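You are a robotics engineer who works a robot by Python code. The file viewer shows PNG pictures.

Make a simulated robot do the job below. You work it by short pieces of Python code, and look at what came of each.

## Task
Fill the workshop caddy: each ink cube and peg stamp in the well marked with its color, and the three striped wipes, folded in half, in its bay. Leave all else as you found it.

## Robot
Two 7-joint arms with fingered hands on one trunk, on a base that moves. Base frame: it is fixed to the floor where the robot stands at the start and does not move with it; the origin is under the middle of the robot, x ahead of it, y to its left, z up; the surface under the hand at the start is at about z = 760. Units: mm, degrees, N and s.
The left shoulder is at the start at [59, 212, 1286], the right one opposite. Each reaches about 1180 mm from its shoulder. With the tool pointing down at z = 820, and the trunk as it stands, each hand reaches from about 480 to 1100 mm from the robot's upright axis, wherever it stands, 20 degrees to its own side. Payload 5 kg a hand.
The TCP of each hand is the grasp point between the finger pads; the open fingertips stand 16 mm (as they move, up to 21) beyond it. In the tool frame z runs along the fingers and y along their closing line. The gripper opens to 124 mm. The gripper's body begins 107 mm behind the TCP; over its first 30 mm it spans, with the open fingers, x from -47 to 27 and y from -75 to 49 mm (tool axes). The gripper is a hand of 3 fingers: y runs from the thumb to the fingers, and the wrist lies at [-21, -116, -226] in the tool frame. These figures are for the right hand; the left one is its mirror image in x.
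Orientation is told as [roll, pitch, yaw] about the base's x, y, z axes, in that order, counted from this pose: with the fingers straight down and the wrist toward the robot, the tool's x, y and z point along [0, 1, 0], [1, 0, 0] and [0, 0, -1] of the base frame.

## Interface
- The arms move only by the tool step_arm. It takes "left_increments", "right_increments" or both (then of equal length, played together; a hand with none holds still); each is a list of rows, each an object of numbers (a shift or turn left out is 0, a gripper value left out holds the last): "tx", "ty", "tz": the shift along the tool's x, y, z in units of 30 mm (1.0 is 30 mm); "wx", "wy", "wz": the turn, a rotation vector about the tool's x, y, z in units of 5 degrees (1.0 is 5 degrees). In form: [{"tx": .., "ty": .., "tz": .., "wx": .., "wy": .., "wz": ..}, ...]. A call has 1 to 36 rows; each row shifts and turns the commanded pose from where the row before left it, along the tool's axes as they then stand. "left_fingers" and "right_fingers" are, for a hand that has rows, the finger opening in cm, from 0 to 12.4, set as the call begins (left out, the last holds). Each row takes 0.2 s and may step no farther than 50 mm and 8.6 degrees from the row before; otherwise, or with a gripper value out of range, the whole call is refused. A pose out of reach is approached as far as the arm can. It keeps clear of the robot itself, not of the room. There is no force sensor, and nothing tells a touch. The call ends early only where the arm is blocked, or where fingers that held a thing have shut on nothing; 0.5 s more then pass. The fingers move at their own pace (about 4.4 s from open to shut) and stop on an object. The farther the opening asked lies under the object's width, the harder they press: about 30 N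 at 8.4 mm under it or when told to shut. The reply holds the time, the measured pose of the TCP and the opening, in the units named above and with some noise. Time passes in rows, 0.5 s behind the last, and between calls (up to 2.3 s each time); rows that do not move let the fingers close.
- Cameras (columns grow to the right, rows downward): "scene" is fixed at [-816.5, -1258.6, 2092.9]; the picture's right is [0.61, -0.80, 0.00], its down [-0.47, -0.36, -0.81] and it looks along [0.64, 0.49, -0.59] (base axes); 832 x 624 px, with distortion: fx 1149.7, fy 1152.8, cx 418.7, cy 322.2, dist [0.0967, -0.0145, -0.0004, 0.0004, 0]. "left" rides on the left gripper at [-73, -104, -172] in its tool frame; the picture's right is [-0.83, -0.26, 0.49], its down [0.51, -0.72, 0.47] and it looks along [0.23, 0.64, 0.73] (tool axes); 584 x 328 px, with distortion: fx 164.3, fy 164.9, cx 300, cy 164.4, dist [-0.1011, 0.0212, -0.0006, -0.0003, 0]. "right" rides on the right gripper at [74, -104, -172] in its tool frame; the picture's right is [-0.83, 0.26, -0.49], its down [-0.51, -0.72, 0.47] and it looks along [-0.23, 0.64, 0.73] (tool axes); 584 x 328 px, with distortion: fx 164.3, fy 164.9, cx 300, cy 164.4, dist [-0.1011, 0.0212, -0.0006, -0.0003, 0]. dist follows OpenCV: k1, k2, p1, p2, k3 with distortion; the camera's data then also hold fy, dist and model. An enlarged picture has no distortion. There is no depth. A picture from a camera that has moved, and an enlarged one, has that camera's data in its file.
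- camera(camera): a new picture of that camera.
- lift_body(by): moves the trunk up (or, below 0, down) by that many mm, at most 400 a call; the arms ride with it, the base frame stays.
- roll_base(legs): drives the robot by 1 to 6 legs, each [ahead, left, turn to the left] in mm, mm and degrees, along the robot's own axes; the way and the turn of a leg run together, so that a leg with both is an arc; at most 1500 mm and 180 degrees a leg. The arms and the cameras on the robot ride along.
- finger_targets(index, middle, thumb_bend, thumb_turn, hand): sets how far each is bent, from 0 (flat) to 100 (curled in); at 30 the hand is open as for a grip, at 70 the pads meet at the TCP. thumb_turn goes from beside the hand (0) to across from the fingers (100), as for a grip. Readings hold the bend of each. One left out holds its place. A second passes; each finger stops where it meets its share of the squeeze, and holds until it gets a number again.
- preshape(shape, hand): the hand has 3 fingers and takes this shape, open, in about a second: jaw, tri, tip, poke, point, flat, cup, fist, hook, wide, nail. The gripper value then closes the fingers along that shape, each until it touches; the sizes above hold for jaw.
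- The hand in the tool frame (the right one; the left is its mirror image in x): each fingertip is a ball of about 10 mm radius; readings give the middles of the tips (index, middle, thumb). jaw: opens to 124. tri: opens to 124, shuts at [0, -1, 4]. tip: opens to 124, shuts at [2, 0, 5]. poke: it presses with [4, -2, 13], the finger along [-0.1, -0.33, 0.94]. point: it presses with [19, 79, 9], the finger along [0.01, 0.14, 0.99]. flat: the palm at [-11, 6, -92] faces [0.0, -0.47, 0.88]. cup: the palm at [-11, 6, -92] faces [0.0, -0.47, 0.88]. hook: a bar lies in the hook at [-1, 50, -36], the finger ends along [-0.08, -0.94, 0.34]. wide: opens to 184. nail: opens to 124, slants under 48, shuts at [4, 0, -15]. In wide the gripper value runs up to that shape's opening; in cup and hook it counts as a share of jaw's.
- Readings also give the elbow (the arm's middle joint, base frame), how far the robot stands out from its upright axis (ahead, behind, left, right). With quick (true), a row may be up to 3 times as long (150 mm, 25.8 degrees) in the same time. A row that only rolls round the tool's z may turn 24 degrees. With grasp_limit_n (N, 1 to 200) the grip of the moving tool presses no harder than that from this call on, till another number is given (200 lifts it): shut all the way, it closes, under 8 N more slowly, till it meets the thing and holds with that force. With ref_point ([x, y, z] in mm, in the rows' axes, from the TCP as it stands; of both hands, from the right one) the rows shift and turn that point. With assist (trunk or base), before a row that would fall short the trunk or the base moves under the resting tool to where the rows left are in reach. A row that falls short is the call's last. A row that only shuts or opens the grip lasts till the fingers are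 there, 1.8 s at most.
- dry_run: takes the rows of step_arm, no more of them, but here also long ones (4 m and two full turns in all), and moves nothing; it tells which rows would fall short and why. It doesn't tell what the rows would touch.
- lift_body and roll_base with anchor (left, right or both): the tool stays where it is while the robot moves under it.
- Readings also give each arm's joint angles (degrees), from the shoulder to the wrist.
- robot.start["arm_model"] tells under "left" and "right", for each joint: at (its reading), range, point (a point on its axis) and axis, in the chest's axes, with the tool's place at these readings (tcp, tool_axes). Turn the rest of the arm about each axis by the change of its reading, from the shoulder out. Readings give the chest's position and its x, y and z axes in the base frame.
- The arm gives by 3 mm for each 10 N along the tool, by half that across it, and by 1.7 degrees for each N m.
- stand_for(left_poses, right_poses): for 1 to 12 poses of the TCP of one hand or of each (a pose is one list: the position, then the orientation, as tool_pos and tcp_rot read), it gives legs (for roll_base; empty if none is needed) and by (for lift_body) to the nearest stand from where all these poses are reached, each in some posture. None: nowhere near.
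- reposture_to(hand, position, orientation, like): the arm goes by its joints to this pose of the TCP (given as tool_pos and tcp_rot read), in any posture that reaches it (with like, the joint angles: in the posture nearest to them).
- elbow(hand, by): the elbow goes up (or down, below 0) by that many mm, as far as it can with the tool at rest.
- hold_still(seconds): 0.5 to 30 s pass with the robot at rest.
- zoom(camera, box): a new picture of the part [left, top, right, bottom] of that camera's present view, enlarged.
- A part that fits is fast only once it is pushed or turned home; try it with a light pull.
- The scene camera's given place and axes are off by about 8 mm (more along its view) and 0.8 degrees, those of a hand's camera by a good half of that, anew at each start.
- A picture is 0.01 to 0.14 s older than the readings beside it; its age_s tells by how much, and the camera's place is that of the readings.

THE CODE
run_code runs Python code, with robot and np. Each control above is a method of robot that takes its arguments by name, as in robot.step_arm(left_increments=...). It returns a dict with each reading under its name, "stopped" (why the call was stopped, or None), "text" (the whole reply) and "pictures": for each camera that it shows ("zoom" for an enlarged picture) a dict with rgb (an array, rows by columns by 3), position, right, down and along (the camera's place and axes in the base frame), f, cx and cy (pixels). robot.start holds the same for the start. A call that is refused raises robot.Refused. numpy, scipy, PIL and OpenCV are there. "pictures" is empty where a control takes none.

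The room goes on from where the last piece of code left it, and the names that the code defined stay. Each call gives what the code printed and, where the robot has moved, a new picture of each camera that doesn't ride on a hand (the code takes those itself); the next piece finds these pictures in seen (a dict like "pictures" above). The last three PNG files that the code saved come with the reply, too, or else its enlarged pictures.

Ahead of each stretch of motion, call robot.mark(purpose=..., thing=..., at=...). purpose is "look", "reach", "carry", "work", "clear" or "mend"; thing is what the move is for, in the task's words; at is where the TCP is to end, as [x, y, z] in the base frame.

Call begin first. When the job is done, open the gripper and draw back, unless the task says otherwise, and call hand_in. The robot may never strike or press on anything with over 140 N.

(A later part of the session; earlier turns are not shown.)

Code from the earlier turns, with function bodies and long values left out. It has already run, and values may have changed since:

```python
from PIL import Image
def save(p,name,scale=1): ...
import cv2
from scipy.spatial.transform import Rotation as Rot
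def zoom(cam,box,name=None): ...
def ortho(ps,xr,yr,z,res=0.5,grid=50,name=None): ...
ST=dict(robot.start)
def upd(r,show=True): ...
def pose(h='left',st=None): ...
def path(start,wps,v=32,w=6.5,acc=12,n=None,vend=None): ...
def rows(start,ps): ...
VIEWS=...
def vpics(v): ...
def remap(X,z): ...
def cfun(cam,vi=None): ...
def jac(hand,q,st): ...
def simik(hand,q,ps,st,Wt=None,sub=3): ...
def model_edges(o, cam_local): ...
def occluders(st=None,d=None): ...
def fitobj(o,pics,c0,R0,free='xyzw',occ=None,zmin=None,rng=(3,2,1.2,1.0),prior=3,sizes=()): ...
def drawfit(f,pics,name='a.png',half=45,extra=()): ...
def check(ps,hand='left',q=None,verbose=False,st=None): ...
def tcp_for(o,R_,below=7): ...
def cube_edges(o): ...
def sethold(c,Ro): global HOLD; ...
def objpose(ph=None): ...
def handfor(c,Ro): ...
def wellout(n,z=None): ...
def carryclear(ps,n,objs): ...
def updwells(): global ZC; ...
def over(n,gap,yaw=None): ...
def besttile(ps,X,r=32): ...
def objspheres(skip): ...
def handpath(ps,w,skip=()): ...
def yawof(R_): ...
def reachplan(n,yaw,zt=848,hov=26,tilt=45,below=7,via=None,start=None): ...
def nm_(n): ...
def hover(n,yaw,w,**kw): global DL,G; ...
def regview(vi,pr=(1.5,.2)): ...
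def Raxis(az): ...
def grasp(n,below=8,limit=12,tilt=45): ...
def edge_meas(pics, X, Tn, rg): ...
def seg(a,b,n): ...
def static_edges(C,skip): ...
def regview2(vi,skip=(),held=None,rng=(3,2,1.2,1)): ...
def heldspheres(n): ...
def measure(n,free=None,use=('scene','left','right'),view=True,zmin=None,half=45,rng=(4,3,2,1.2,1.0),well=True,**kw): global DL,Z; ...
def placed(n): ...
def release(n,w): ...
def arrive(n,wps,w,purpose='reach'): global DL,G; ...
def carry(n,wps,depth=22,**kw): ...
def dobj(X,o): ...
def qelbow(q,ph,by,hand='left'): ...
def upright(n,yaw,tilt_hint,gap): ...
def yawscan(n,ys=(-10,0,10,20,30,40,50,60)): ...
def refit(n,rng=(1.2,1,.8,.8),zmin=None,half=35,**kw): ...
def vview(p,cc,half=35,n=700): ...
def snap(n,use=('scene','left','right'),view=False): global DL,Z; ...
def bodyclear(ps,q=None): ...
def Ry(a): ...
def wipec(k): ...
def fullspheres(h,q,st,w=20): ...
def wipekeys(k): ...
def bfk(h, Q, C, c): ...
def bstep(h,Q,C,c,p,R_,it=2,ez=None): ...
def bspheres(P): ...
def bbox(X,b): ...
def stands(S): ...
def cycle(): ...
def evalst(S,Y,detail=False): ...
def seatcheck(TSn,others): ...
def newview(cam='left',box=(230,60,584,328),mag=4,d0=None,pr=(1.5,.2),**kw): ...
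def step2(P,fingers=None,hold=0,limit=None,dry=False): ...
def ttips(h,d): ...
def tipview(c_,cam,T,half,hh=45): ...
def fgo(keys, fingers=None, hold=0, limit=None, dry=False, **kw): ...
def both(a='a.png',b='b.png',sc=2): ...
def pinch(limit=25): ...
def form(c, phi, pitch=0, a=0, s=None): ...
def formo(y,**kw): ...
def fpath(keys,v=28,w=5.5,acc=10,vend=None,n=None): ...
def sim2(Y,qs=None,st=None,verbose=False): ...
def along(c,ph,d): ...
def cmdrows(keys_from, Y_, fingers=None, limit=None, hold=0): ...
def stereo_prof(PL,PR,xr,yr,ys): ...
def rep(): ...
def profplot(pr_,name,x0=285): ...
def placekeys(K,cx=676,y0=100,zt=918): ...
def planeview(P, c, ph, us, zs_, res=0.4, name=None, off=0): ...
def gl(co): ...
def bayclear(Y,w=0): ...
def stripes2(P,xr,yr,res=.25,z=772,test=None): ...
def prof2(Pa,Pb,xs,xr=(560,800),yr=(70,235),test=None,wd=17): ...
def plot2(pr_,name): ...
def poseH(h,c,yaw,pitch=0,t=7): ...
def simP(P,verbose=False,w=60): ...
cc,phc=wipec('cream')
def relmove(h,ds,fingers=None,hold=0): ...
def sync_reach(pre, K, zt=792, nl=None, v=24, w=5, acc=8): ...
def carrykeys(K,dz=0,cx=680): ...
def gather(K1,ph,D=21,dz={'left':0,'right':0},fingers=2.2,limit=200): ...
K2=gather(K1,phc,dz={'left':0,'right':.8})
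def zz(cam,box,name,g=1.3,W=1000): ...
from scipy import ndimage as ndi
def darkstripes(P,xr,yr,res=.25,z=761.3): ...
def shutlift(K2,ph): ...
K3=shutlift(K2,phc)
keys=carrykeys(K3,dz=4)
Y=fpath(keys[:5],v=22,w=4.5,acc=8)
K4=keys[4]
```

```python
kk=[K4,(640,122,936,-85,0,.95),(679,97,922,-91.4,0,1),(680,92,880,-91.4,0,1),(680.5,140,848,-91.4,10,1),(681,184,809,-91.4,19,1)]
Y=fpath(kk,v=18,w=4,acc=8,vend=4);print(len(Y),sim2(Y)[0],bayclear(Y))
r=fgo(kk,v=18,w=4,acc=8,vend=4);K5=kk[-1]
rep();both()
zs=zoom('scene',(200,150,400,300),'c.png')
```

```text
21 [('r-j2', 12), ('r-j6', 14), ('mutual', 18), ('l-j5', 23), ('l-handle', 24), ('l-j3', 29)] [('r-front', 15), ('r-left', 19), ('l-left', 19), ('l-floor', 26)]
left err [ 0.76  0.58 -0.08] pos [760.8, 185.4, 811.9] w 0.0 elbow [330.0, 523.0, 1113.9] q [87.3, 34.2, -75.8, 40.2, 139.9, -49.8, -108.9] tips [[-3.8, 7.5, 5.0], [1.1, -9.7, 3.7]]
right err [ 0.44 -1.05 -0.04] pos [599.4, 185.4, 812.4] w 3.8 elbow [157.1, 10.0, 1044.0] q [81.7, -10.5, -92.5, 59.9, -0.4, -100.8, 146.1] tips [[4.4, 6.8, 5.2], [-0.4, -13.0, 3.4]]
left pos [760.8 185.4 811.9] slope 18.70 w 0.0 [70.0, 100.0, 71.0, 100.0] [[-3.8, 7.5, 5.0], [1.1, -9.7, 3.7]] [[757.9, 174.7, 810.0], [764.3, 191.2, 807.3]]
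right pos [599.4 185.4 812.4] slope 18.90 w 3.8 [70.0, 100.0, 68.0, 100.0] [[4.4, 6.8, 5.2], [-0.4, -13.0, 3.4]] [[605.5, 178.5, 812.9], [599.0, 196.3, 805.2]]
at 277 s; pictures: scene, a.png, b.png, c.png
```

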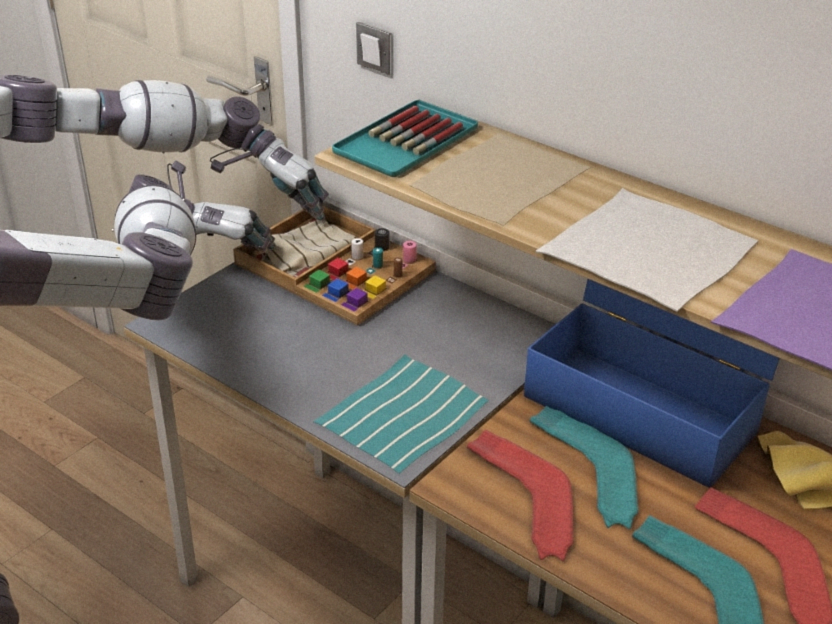

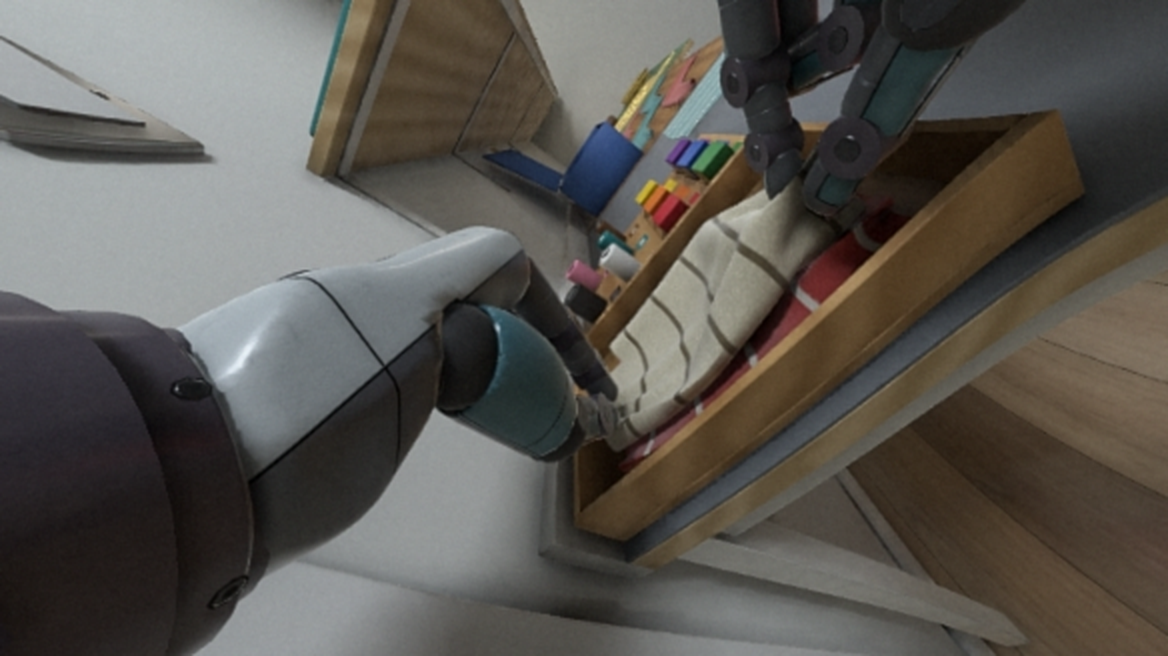

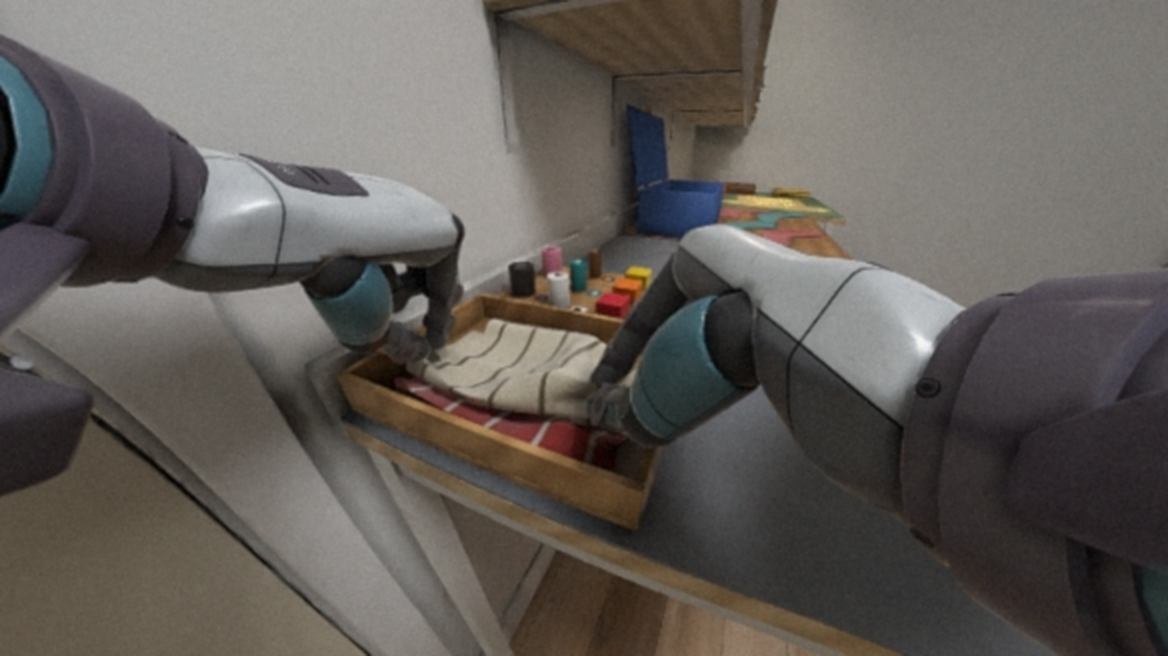

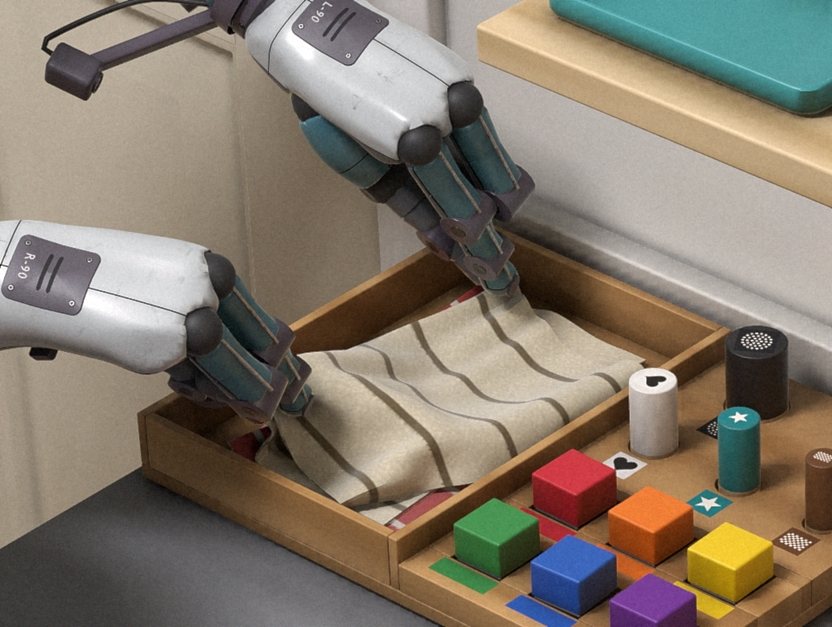

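```python
vl=newview('left',(280,40,530,270),d0=VIEWS[66]['d']);vr=newview('right',(180,100,350,280),d0=VIEWS[67]['d'])
PL,PR=vpics(VIEWS[vl]),vpics(VIEWS[vr])
zz('left',(290,80,470,245),'a.png',1.5,900);zz('right',(185,145,335,245),'b.png',1.5);zs=zz('scene',(245,200,370,290),'c.png',1.2)
```

```text
view 71 left matches 4 rms 0.31 d [ 1.17 -0.83  1.78 -0.15  0.    0.06]
view 72 right matches 2 rms 0.27 d [-2.27 -0.28 -1.24  0.08  0.05 -0.17]
at 277 s; pictures: a.png, b.png, c.png
```

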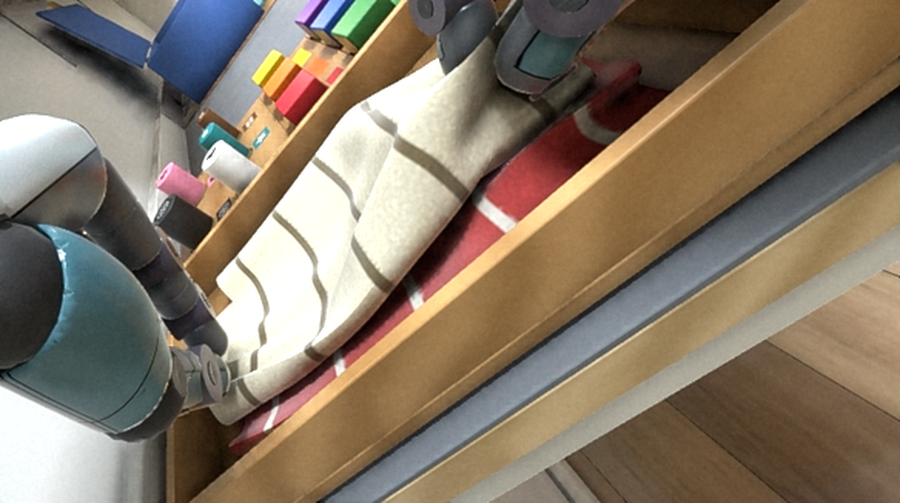

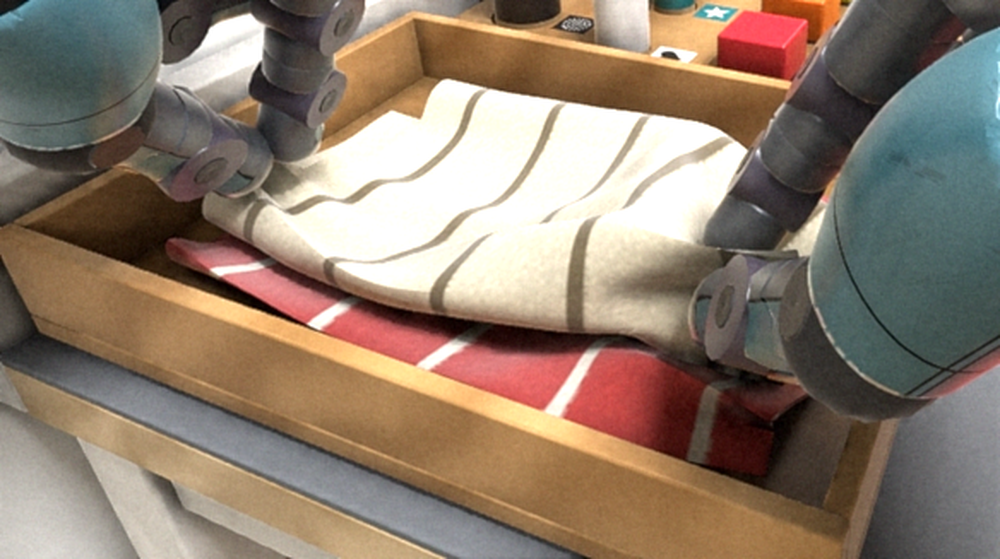

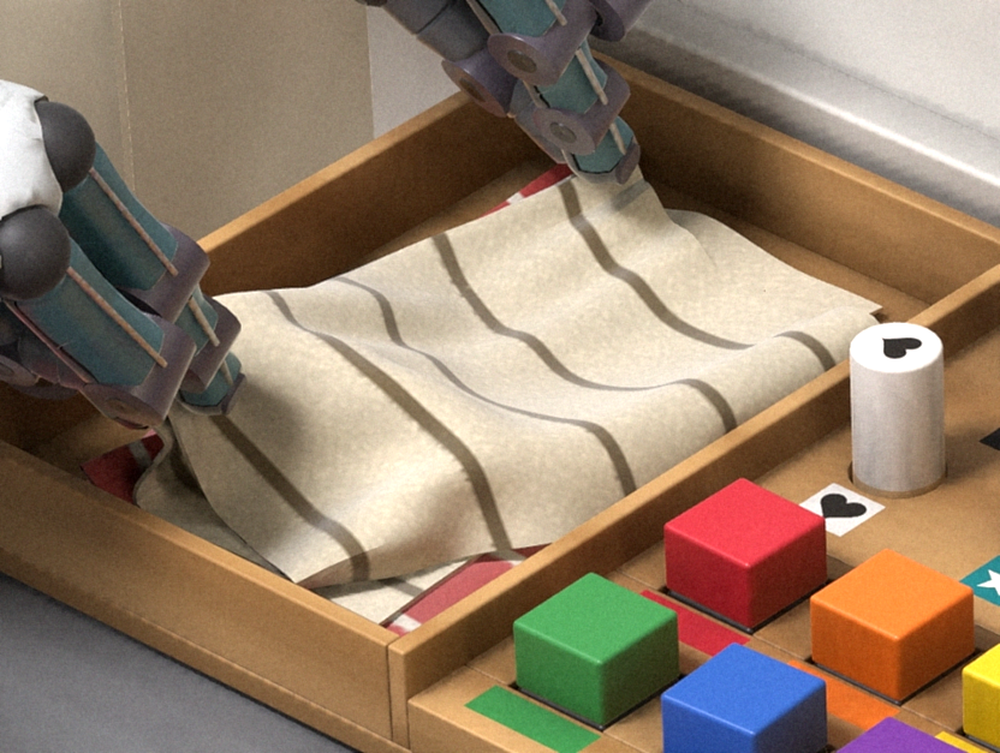

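```python
def darktest(o):
    g=o.mean(2);bg=ndi.grey_closing(g,size=(45,1));return (g<.72*bg)&(o[...,0]>o[...,2]+5)&(o[...,1]>.7*o[...,0])
def stripes3(P,xr,yr,z,test,res=.25): return stripes2(P,xr,yr,res,z,test)
def prof3(Pa,Pb,xs,z=785,xr=(560,800),yr=(40,235),test=darktest,wd=17):
    A,B=stripes3(Pa,xr,yr,z,test),stripes3(Pb,xr,yr,z,test);ca,cb=Pa[-1]['position'],Pb[-1]['position'];out=[]
    for x0 in xs:
        a=A[abs(A[:,0]-x0)<wd];b=B[abs(B[:,0]-x0)<wd];o=[]
        if len(a) and len(b):
            vb=b-cb;vb/=np.linalg.norm(vb,axis=1)[:,None]
            for p in a:
                va=p-ca;va/=np.linalg.norm(va);n=np.cross(cb-ca,va);n/=np.linalg.norm(n);e=abs(vb@n)*280;k=e.argmin()
                if e[k]<.4:
                    t=np.linalg.lstsq(np.c_[va,-vb[k]],cb-ca,rcond=None)[0];o.append(ca+t[0]*va)
        out.append(np.array(o))
    return out
def plot3(pr_,name):
    im=np.full((len(pr_)*190,950,3),255,np.uint8)
    for i,o in enumerate(pr_):
        y0=190*i+170;cv2.line(im,(0,y0),(950,y0),(180,180,180),1)
        for dz in(10,20,30,40): cv2.line(im,(0,y0-4*dz),(950,y0-4*dz),(230,230,230),1);cv2.putText(im,str(dz),(2,y0-4*dz),0,.35,(0,0,0),1)
        for y in range(60,250,20): cv2.line(im,((260-y)*4,y0-160),((260-y)*4,y0+5),(230,230,230),1);cv2.putText(im,str(y),((260-y)*4-12,y0+16),0,.4,(0,0,0),1)
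        for p in o: cv2.circle(im,(int((260-p[1])*4),int(y0-(p[2]-769.5)*4)),1,(200,0,0),-1)
    Image.fromarray(im).save(name)
ortho(PL,(545,815),(30,250),785,.35,20,'b.png');ortho(PR,(545,815),(30,250),785,.35,20,'c.png')
plot3(prof3(PL,PR,[755,718,680,645,610]),'a.png')
```

```text
at 277 s; pictures: b.png, c.png, a.png
```

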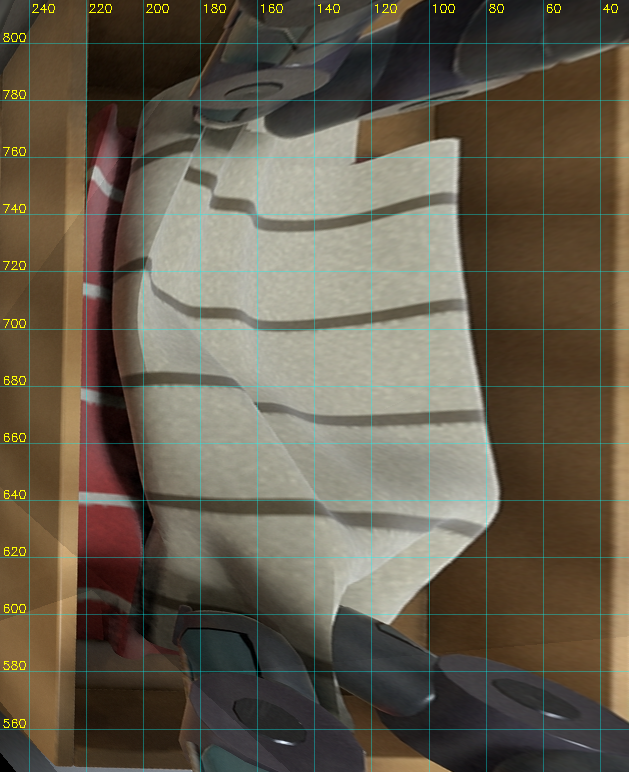

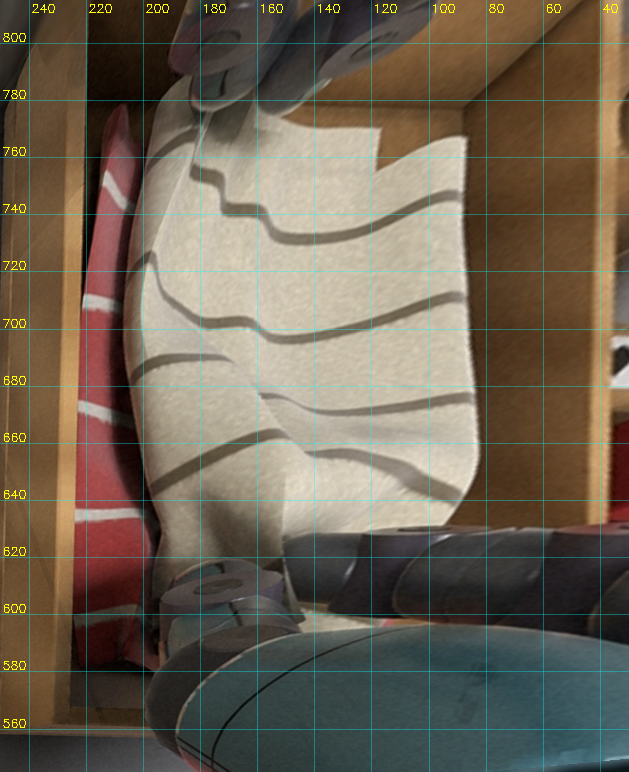

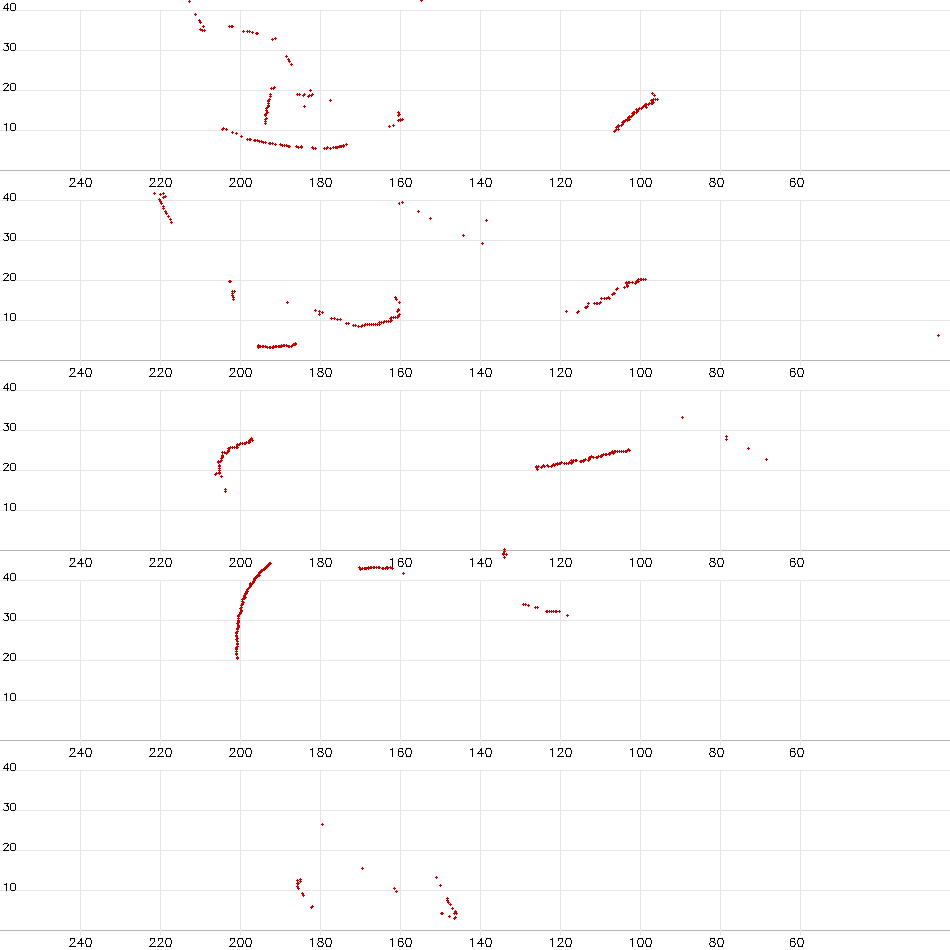

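```python
for k_ in[(681,196,816,-91.4,17,1),(681,206,820,-91.4,15,1),(681,200,811,-91.4,12,1),(681,204,814,-91.4,12,1)]: print(k_,bayclear([k_],0)[:2],bayclear([k_],16)[:2],sim2(fpath([K5,k_],n=3))[0][:3])
Y_=[(681,186,810,-91.4,18.7,1),(681,190,812.5,-91.4,18,1),(681,194,815,-91.4,17.3,1),(681,196,816,-91.4,17,1)]
r=upd(robot.step_arm(**cmdrows(K5,Y_)));K5=Y_[-1]
rep();zz('right',(185,145,335,245),'b.png',1.5);zs=zz('scene',(245,200,370,290),'c.png',1.2)
```

```text
(681, 196, 816, -91.4, 17, 1) [('r-left', 18), ('l-left', 19)] [('r-left', 12), ('l-left', 13)] [('r-j2', 12), ('mutual', 18), ('l-handle', 23)]
(681, 206, 820, -91.4, 15, 1) [('l-left', 16), ('r-left', 16)] [('l-left', 9), ('r-left', 10)] [('r-j2', 12), ('mutual', 19), ('l-handle', 22)]
(681, 200, 811, -91.4, 12, 1) [('l-left', 14), ('r-left', 14)] [('r-left', 8), ('l-left', 8)] [('r-j2', 13), ('mutual', 19), ('l-handle', 25)]
(681, 204, 814, -91.4, 12, 1) [('r-left', 13), ('l-left', 13)] [('l-left', 7), ('r-left', 7)] [('r-j2', 13), ('mutual', 19), ('l-handle', 24)]
left pos [760.7 197.2 818.3] slope 16.80 w 0.0 [69.0, 97.0, 69.0, 100.0] [[-3.8, 7.5, 5.0], [1.1, -9.7, 3.7]] [[757.8, 186.6, 816.1], [764.2, 203.2, 814.0]]
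right pos [599.4 196.9 819.7] slope 17.20 w 3.8 [70.0, 100.0, 68.0, 100.0] [[4.4, 6.8, 5.2], [-0.4, -13.0, 3.4]] [[605.5, 190.0, 820.0], [599.0, 208.0, 812.8]]
at 279 s; pictures: scene, b.png, c.png
```

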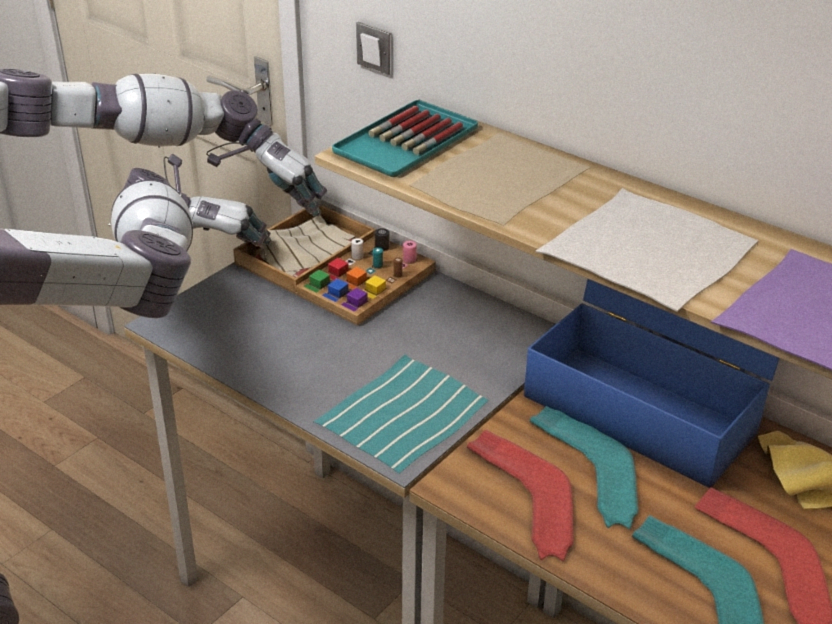

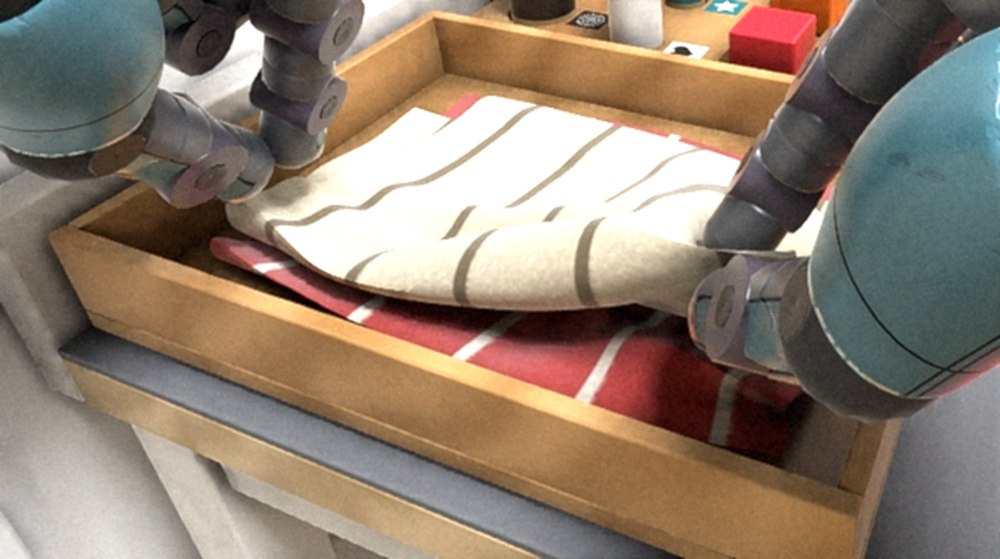

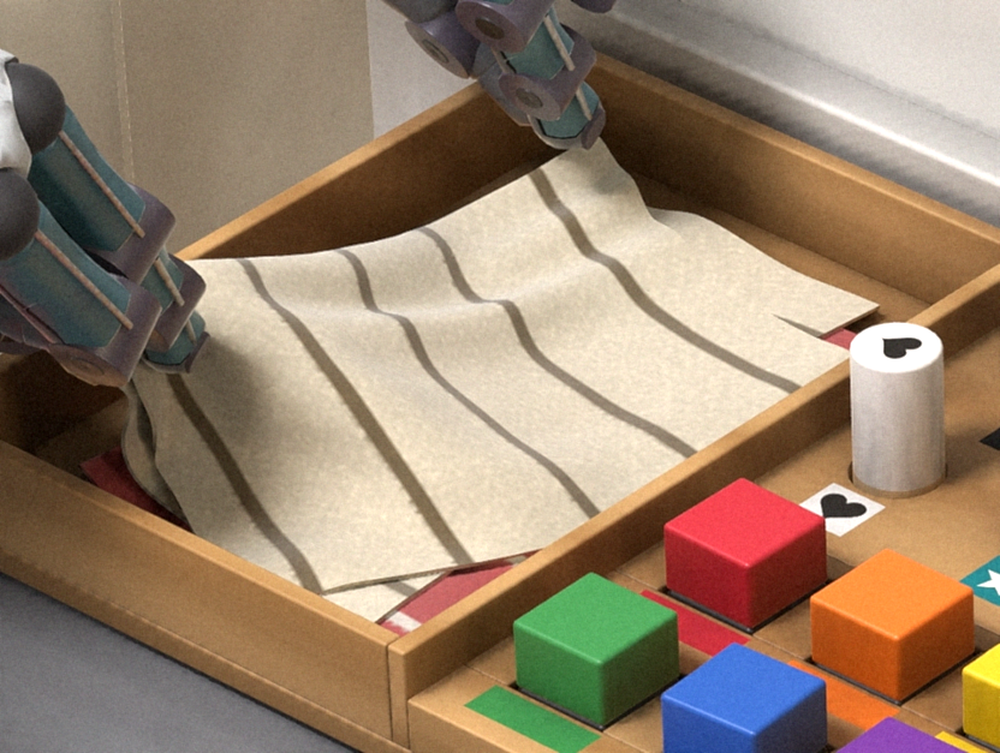

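```python
vl=newview('left',(280,40,530,270),d0=VIEWS[71]['d']);vr=newview('right',(180,100,350,280),d0=VIEWS[72]['d'])
PL,PR=vpics(VIEWS[vl]),vpics(VIEWS[vr])
ortho(PL,(545,815),(30,250),775.5,.35,20,'a.png');ortho(PR,(545,815),(30,250),775.5,.35,20,'b.png');ortho([cfun('scene')(zs)],(545,815),(30,250),775.5,.35,20,'c.png');
```

```text
view 73 left matches 4 rms 0.33 d [ 1.15 -0.96  1.76 -0.15 -0.    0.06]
view 74 right matches 2 rms 0.28 d [-2.25 -0.28 -1.15  0.07  0.05 -0.17]
at 279 s; pictures: a.png, b.png, c.png
```

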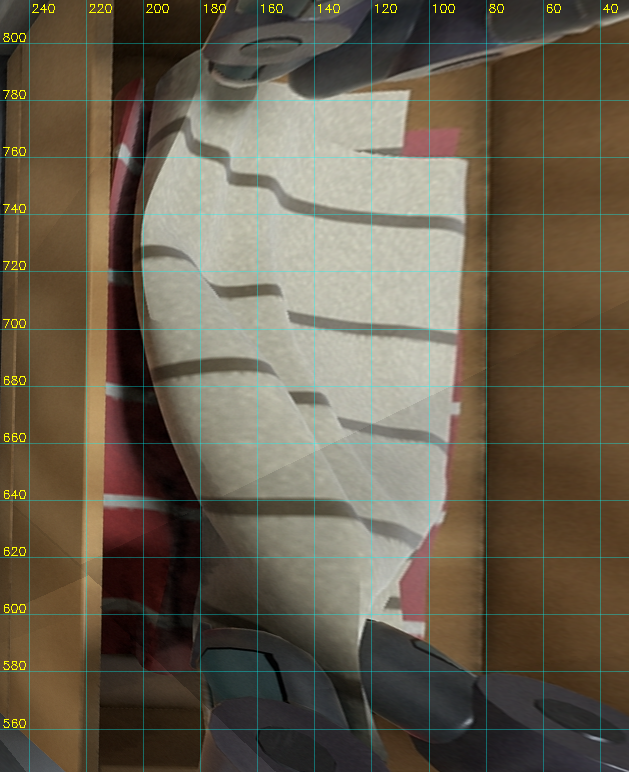

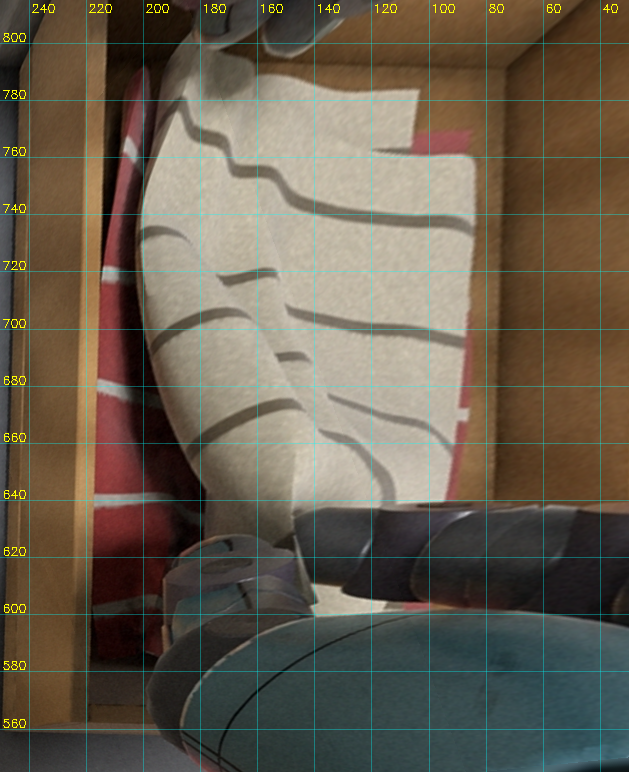

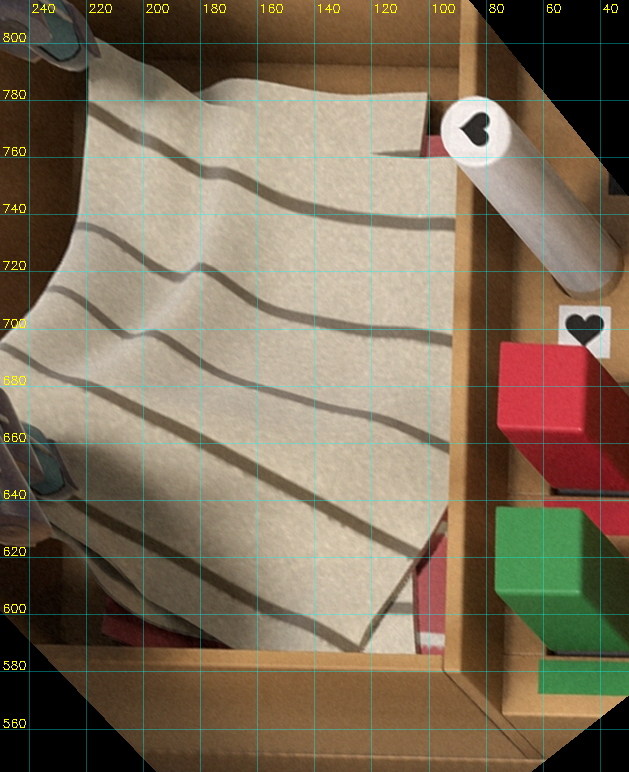

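```python
def pairmove(K,offs,pitches,fingers=None,dry=False):
    # offs: list of (left offset, right offset) from the pair key K
    P={h:[] for h in('left','right')}
    for (ol,orr),pt in zip(offs,pitches):
        f=formo(np.array((*K[:4],pt,K[5]),float))
        for h,o in(('left',ol),('right',orr)): P[h].append((f[h][0]+np.array(o,float),f[h][1]))
    return P
ts=(.15,.45,.8,1);OL=np.array([8,7,-4.]);OR=np.array([7,-2,-7.])
P=pairmove(K5,[(OL*t,OR*t) for t in ts],[17-4*t for t in ts]);print(simP(P,w=0),simP(P,w=16))
f0=formo(np.array(K5,float))
r=upd(robot.step_arm(**{h+'_increments':rows(f0[h],P[h]) for h in P}));CMD={h:P[h][-1] for h in P}
rep();zr=zz('right',(185,145,335,245),'b.png',1.5);zs=zz('scene',(245,200,370,290),'c.png',1.2);ortho([cfun('right',vr)(zr)],(545,815),(30,250),775.5,.35,20,'a.png');
```

```text
[('l-bayleft', 10), ('r-j2', 12), ('r-bayleft', 15), ('l-handle', 17), ('mutual', 20), ('r-bayfront', 22)] [('l-bayleft', 4), ('r-bayleft', 10), ('r-j2', 12), ('l-handle', 17), ('mutual', 20), ('r-bayfront', 20)]
left pos [768.8 204.6 815.1] slope 12.60 w 0.0 [70.0, 97.0, 69.0, 100.0] [[-3.9, 6.2, 5.0], [1.1, -9.7, 3.7]] [[766.0, 195.5, 812.0], [772.3, 211.0, 811.4]]
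right pos [606.7 195.5 812.7] slope 13.00 w 3.8 [70.0, 100.0, 68.0, 100.0] [[4.4, 6.8, 5.2], [-0.4, -13.0, 3.4]] [[612.8, 188.6, 812.5], [606.4, 207.1, 806.7]]
at 280 s; pictures: scene, b.png, c.png, a.png
```

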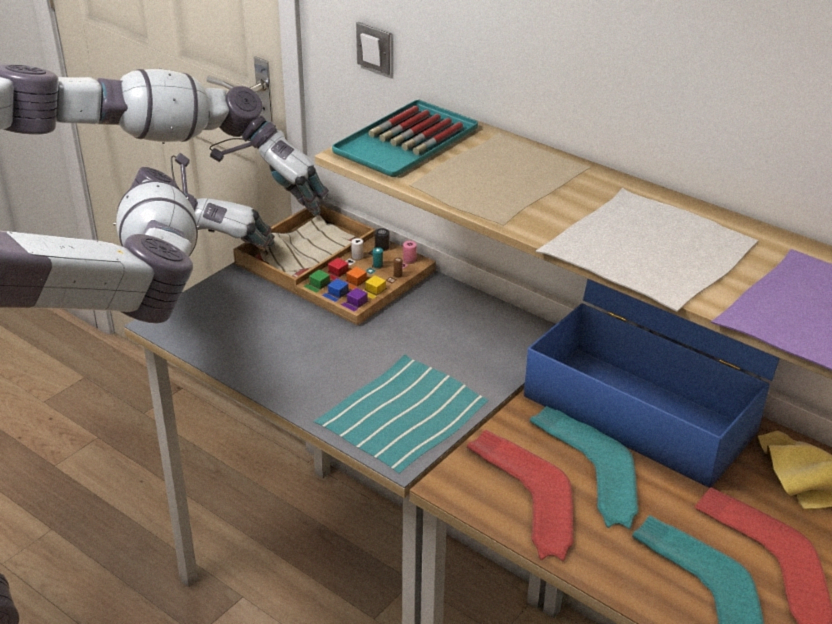

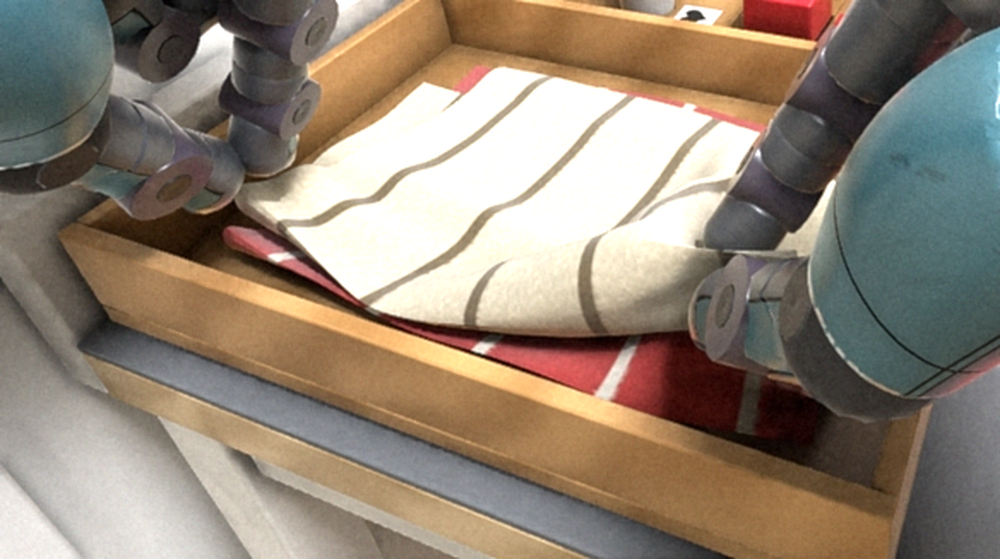

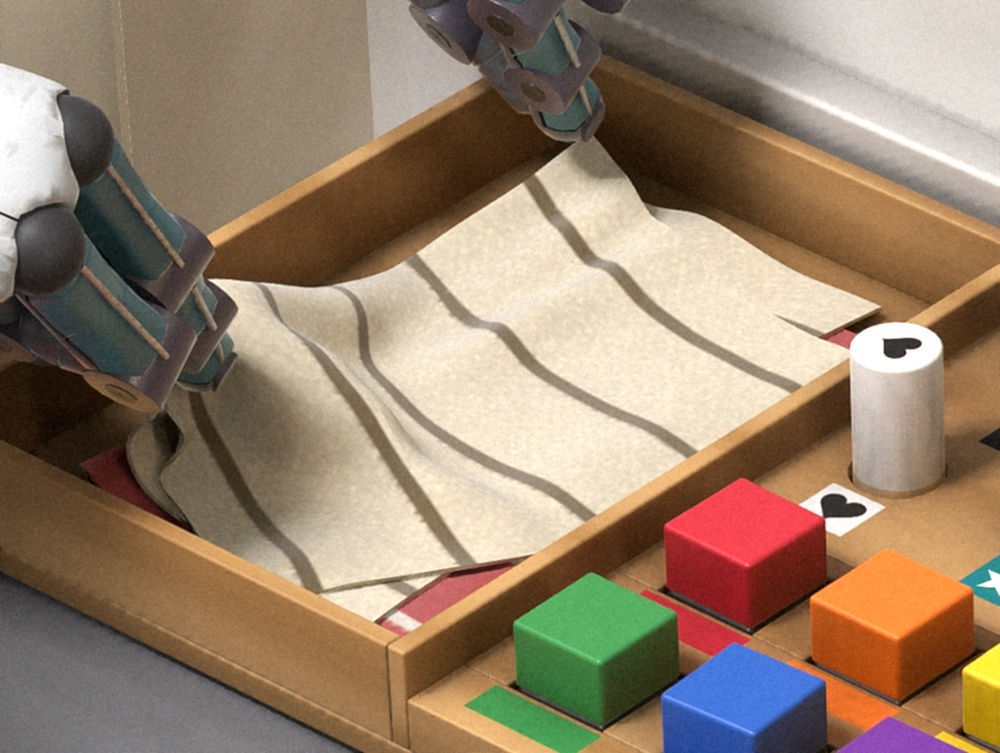

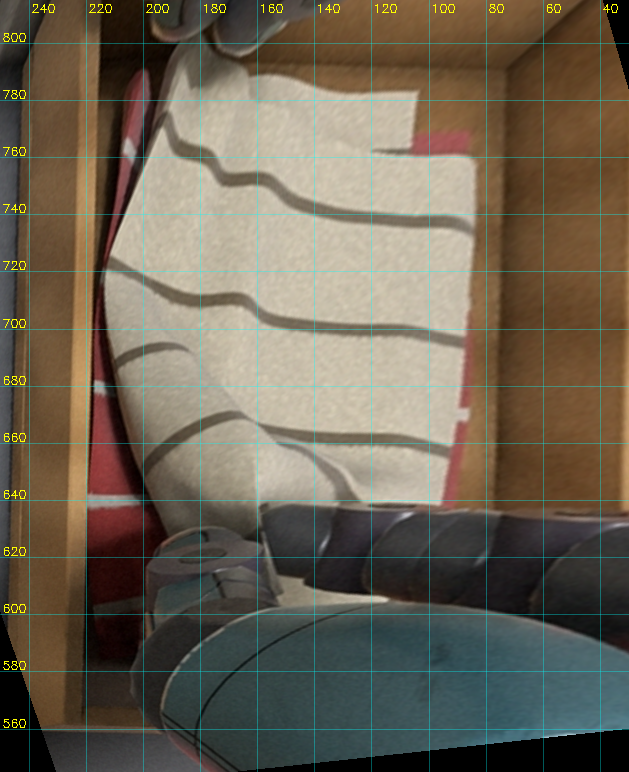

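```python
robot.mark(purpose='clear',thing='cream striped wipe',at=[755.,198.,866.])
K6=(674,197,862,-88.5,8,1);fe=formo(np.array(K6,float))
def blend(a,b,t): return (a[0]+(b[0]-a[0])*t,Rot.from_rotvec(Rot.from_matrix(b[1]@a[1].T).as_rotvec()*t).as_matrix()@a[1])
P={'left':[blend(CMD['left'],fe['left'],t) for t in(.05,.14,.27,.42,.58,.73,.86,.96,1)],'right':[blend(CMD['right'],fe['right'],t) for t in(0,0,.02,.1,.28,.52,.76,.93,1)]}
print(simP(P,w=20))
r=upd(robot.step_arm(**{h+'_increments':rows(CMD[h],P[h]) for h in P},left_fingers=2.4,right_fingers=2.4))
rep()
vl=newview('left',(280,40,530,270),d0=VIEWS[66]['d']);vr=newview('right',(180,100,350,280),d0=VIEWS[67]['d'])
PL,PR=vpics(VIEWS[vl]),vpics(VIEWS[vr])
ortho(PL,(545,815),(50,250),775.5,.35,20,'a.png');ortho(PR,(545,815),(50,250),775.5,.35,20,'b.png');zs=zz('scene',(235,195,370,296),'c.png',1.2)
```

```text
[('l-bayleft', 4), ('r-bayleft', 8), ('r-j2', 13), ('r-j6', 15), ('l-handle', 19), ('r-bayfront', 20)]
left pos [753.2 201.7 864. ] slope 7.60 w 22.4 [60.0, 93.0, 62.0, 100.0] [[-2.1, 21.8, 6.0], [-0.2, -23.7, 4.4]] [[751.5, 177.3, 862.0], [756.5, 222.4, 858.1]]
right pos [592.5 194.3 865.3] slope 8.30 w 23.6 [61.0, 93.0, 62.0, 100.0] [[2.2, 22.7, 5.3], [0.6, -23.0, 3.8]] [[599.2, 171.7, 865.5], [591.3, 216.3, 859.1]]
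view 75 left matches 7 rms 0.38 d [ 0.66 -2.    1.61 -0.14 -0.05  0.05]
view 76 right matches 3 rms 0.26 d [-2.4  -0.26 -1.02  0.03  0.09 -0.14]
at 282 s; pictures: scene, a.png, b.png, c.png
```

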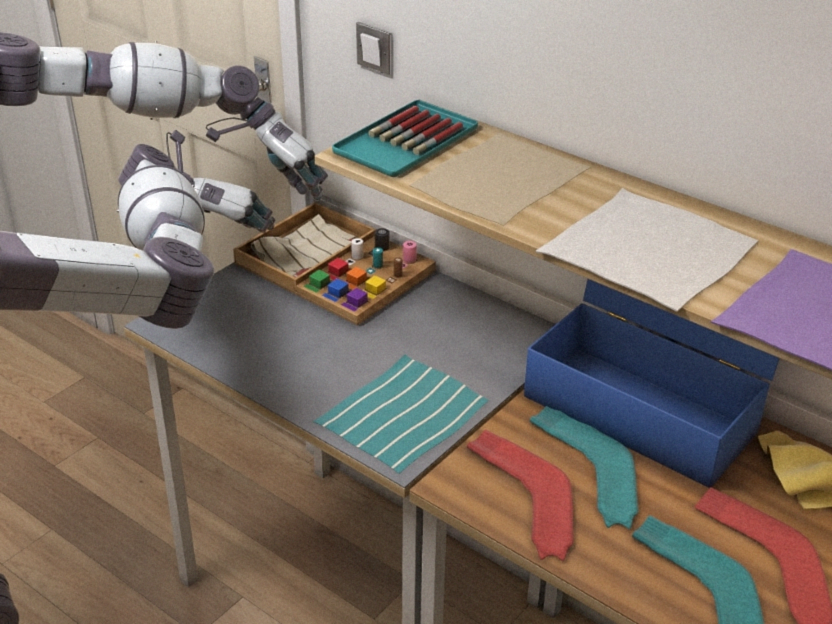

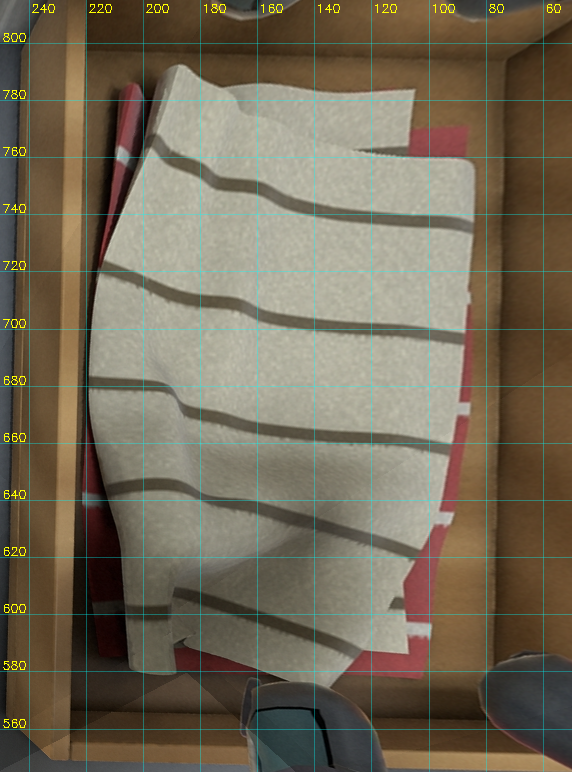

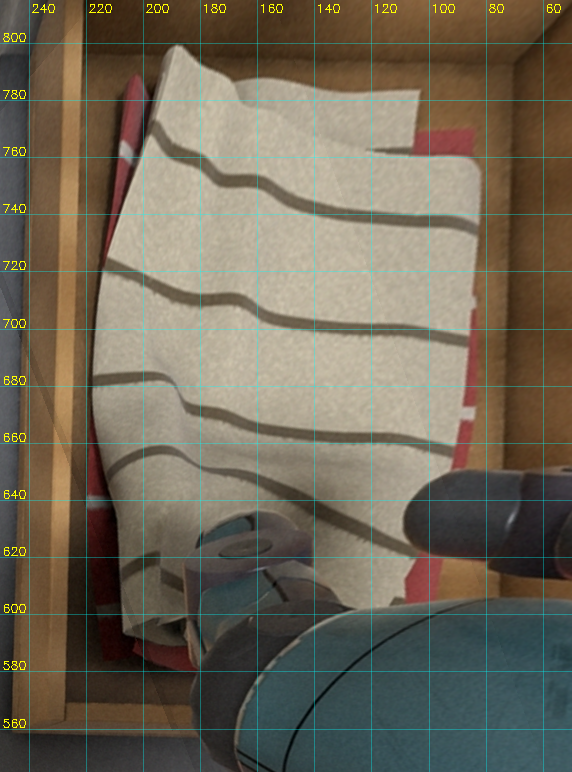

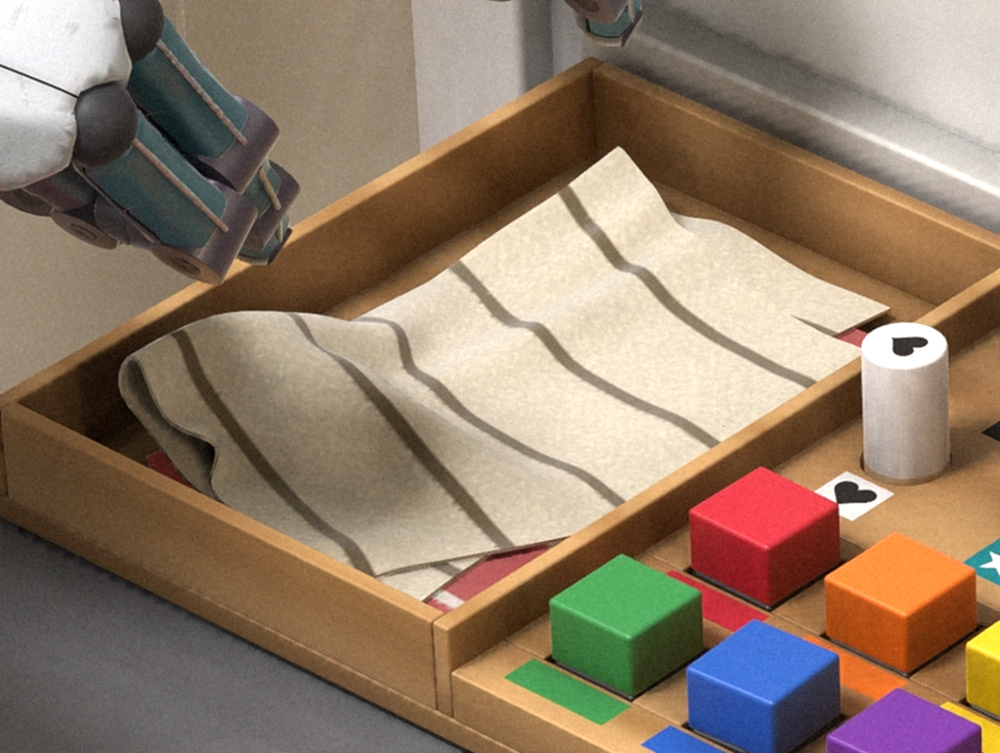

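```python
ct,pht=wipec('tealw');print(ct,pht)
cT=along(ct,pht,7)
wl=[poseH('left',(722,186,862),-62,3,-10),poseH('left',(690,182,842),-15,-3,4),poseH('left',(687,186,822),-1.4,-5,6),poseH('left',(687,191,805),-1.4,-5,6)]
wr=[poseH('right',(505,105,872),-55,3,28),poseH('right',(425,-120,868),-12,0,14),formo(np.array((*cT,820,pht,0,0)))['right']]
n=max(len(path(pose('left'),wl,v=14,w=5,acc=5,vend=2)),len(path(pose('right'),wr,v=28,w=5,acc=8)));print(n)
P={'left':path(pose('left'),wl,v=14,w=5,acc=5,n=n,vend=2),'right':path(pose('right'),wr,v=28,w=5,acc=8,n=n)}
print(simP({h:P[h][:10] for h in P},w=70),simP(P,w=120))
sweep=[poseH('left',(687,y,z),-1.4,pt,6) for y,z,pt in[(195,802,-4.7),(201,798,-4),(206,794.5,-2.8),(210,791,-1.5),(212,788.5,-.5),(212.3,787.5,0)]]
print(simP({'left':P['left']+sweep,'right':P['right']+[P['right'][-1]]*6},w=120))
print(step2(P,dry=True))
```

```text
[ 405.8  -324.55] -2.8299150193180904
29
[('r-j6', 14), ('l-j3', 24), ('l-j5', 37), ('r-j4', 37), ('mutual', 38), ('l-bayleft', 45)] [('l-j3', 11), ('r-j6', 14), ('l-bayleft', 30), ('l-bayback', 32), ('l-rail', 32), ('r-j4', 36)]
[('l-bayleft', 4), ('l-j3', 11), ('r-j6', 14), ('l-bayback', 31), ('l-rail', 31), ('r-j4', 36)]
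every row is in reach
left fingertips at the last pose, as now bent (base frame): [[710.0, 191.0, 801.0], [690.0, 213.0, 864.0], [666.0, 194.0, 806.0]]
right fingertips at the last pose, as now bent (base frame): [[435.0, -403.0, 817.0], [409.0, -429.0, 875.0], [390.0, -406.0, 819.0]]
at 282 s; pictures: scene
```

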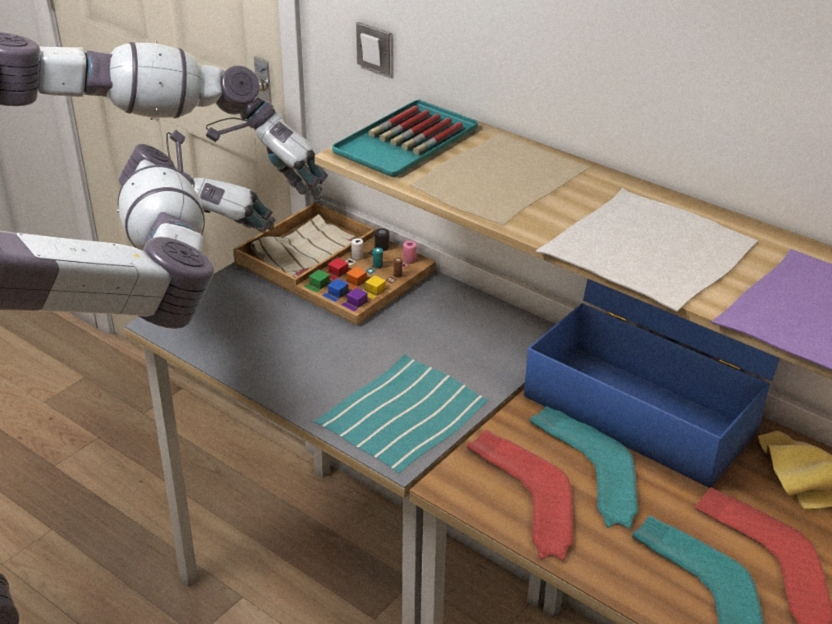

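```python
robot.mark(purpose='work',thing='cream striped wipe: smooth the fold down',at=[687.,215.,791.])
r=upd(robot.step_arm(**{h+'_increments':rows(pose(h),P[h]) for h in P},left_fingers=12.0,right_fingers=5.6));CMD={h:P[h][-1] for h in P}
rep();print([pose(h)[0]-CMD[h][0] for h in P],ST['left_joint angles'],ST['right_joint angles'])
zs=zz('scene',(235,180,370,296),'c.png',1.2);save(robot.camera(camera='left')['pictures']['left'],'a.png',2)
```

```text
left pos [689.  193.5 808.4] slope -4.90 w 112.4 [33.0, 93.0, 34.0, 98.0] [[0.4, 64.3, 4.4], [0.3, -70.8, 2.6]] [[752.8, 190.0, 799.9], [618.4, 193.1, 813.2]]
right pos [ 413.4 -406.9  821.7] slope 0.40 w 53.8 [51.0, 93.0, 54.0, 100.0] [[-0.4, 37.9, 4.3], [0.1, -38.6, 3.3]] [[450.2, -406.6, 817.5], [373.7, -407.1, 818.0]]
[array([ 0.9 , -0.63,  0.58]), array([ 2.65, -1.15, -2.71])] [110.8, 38.4, -118.6, 76.6, 60.3, -42.8, 81.3] [95.7, 55.0, -93.7, 71.9, 104.3, -33.9, -11.8]
at 289 s; pictures: scene, c.png, a.png
```

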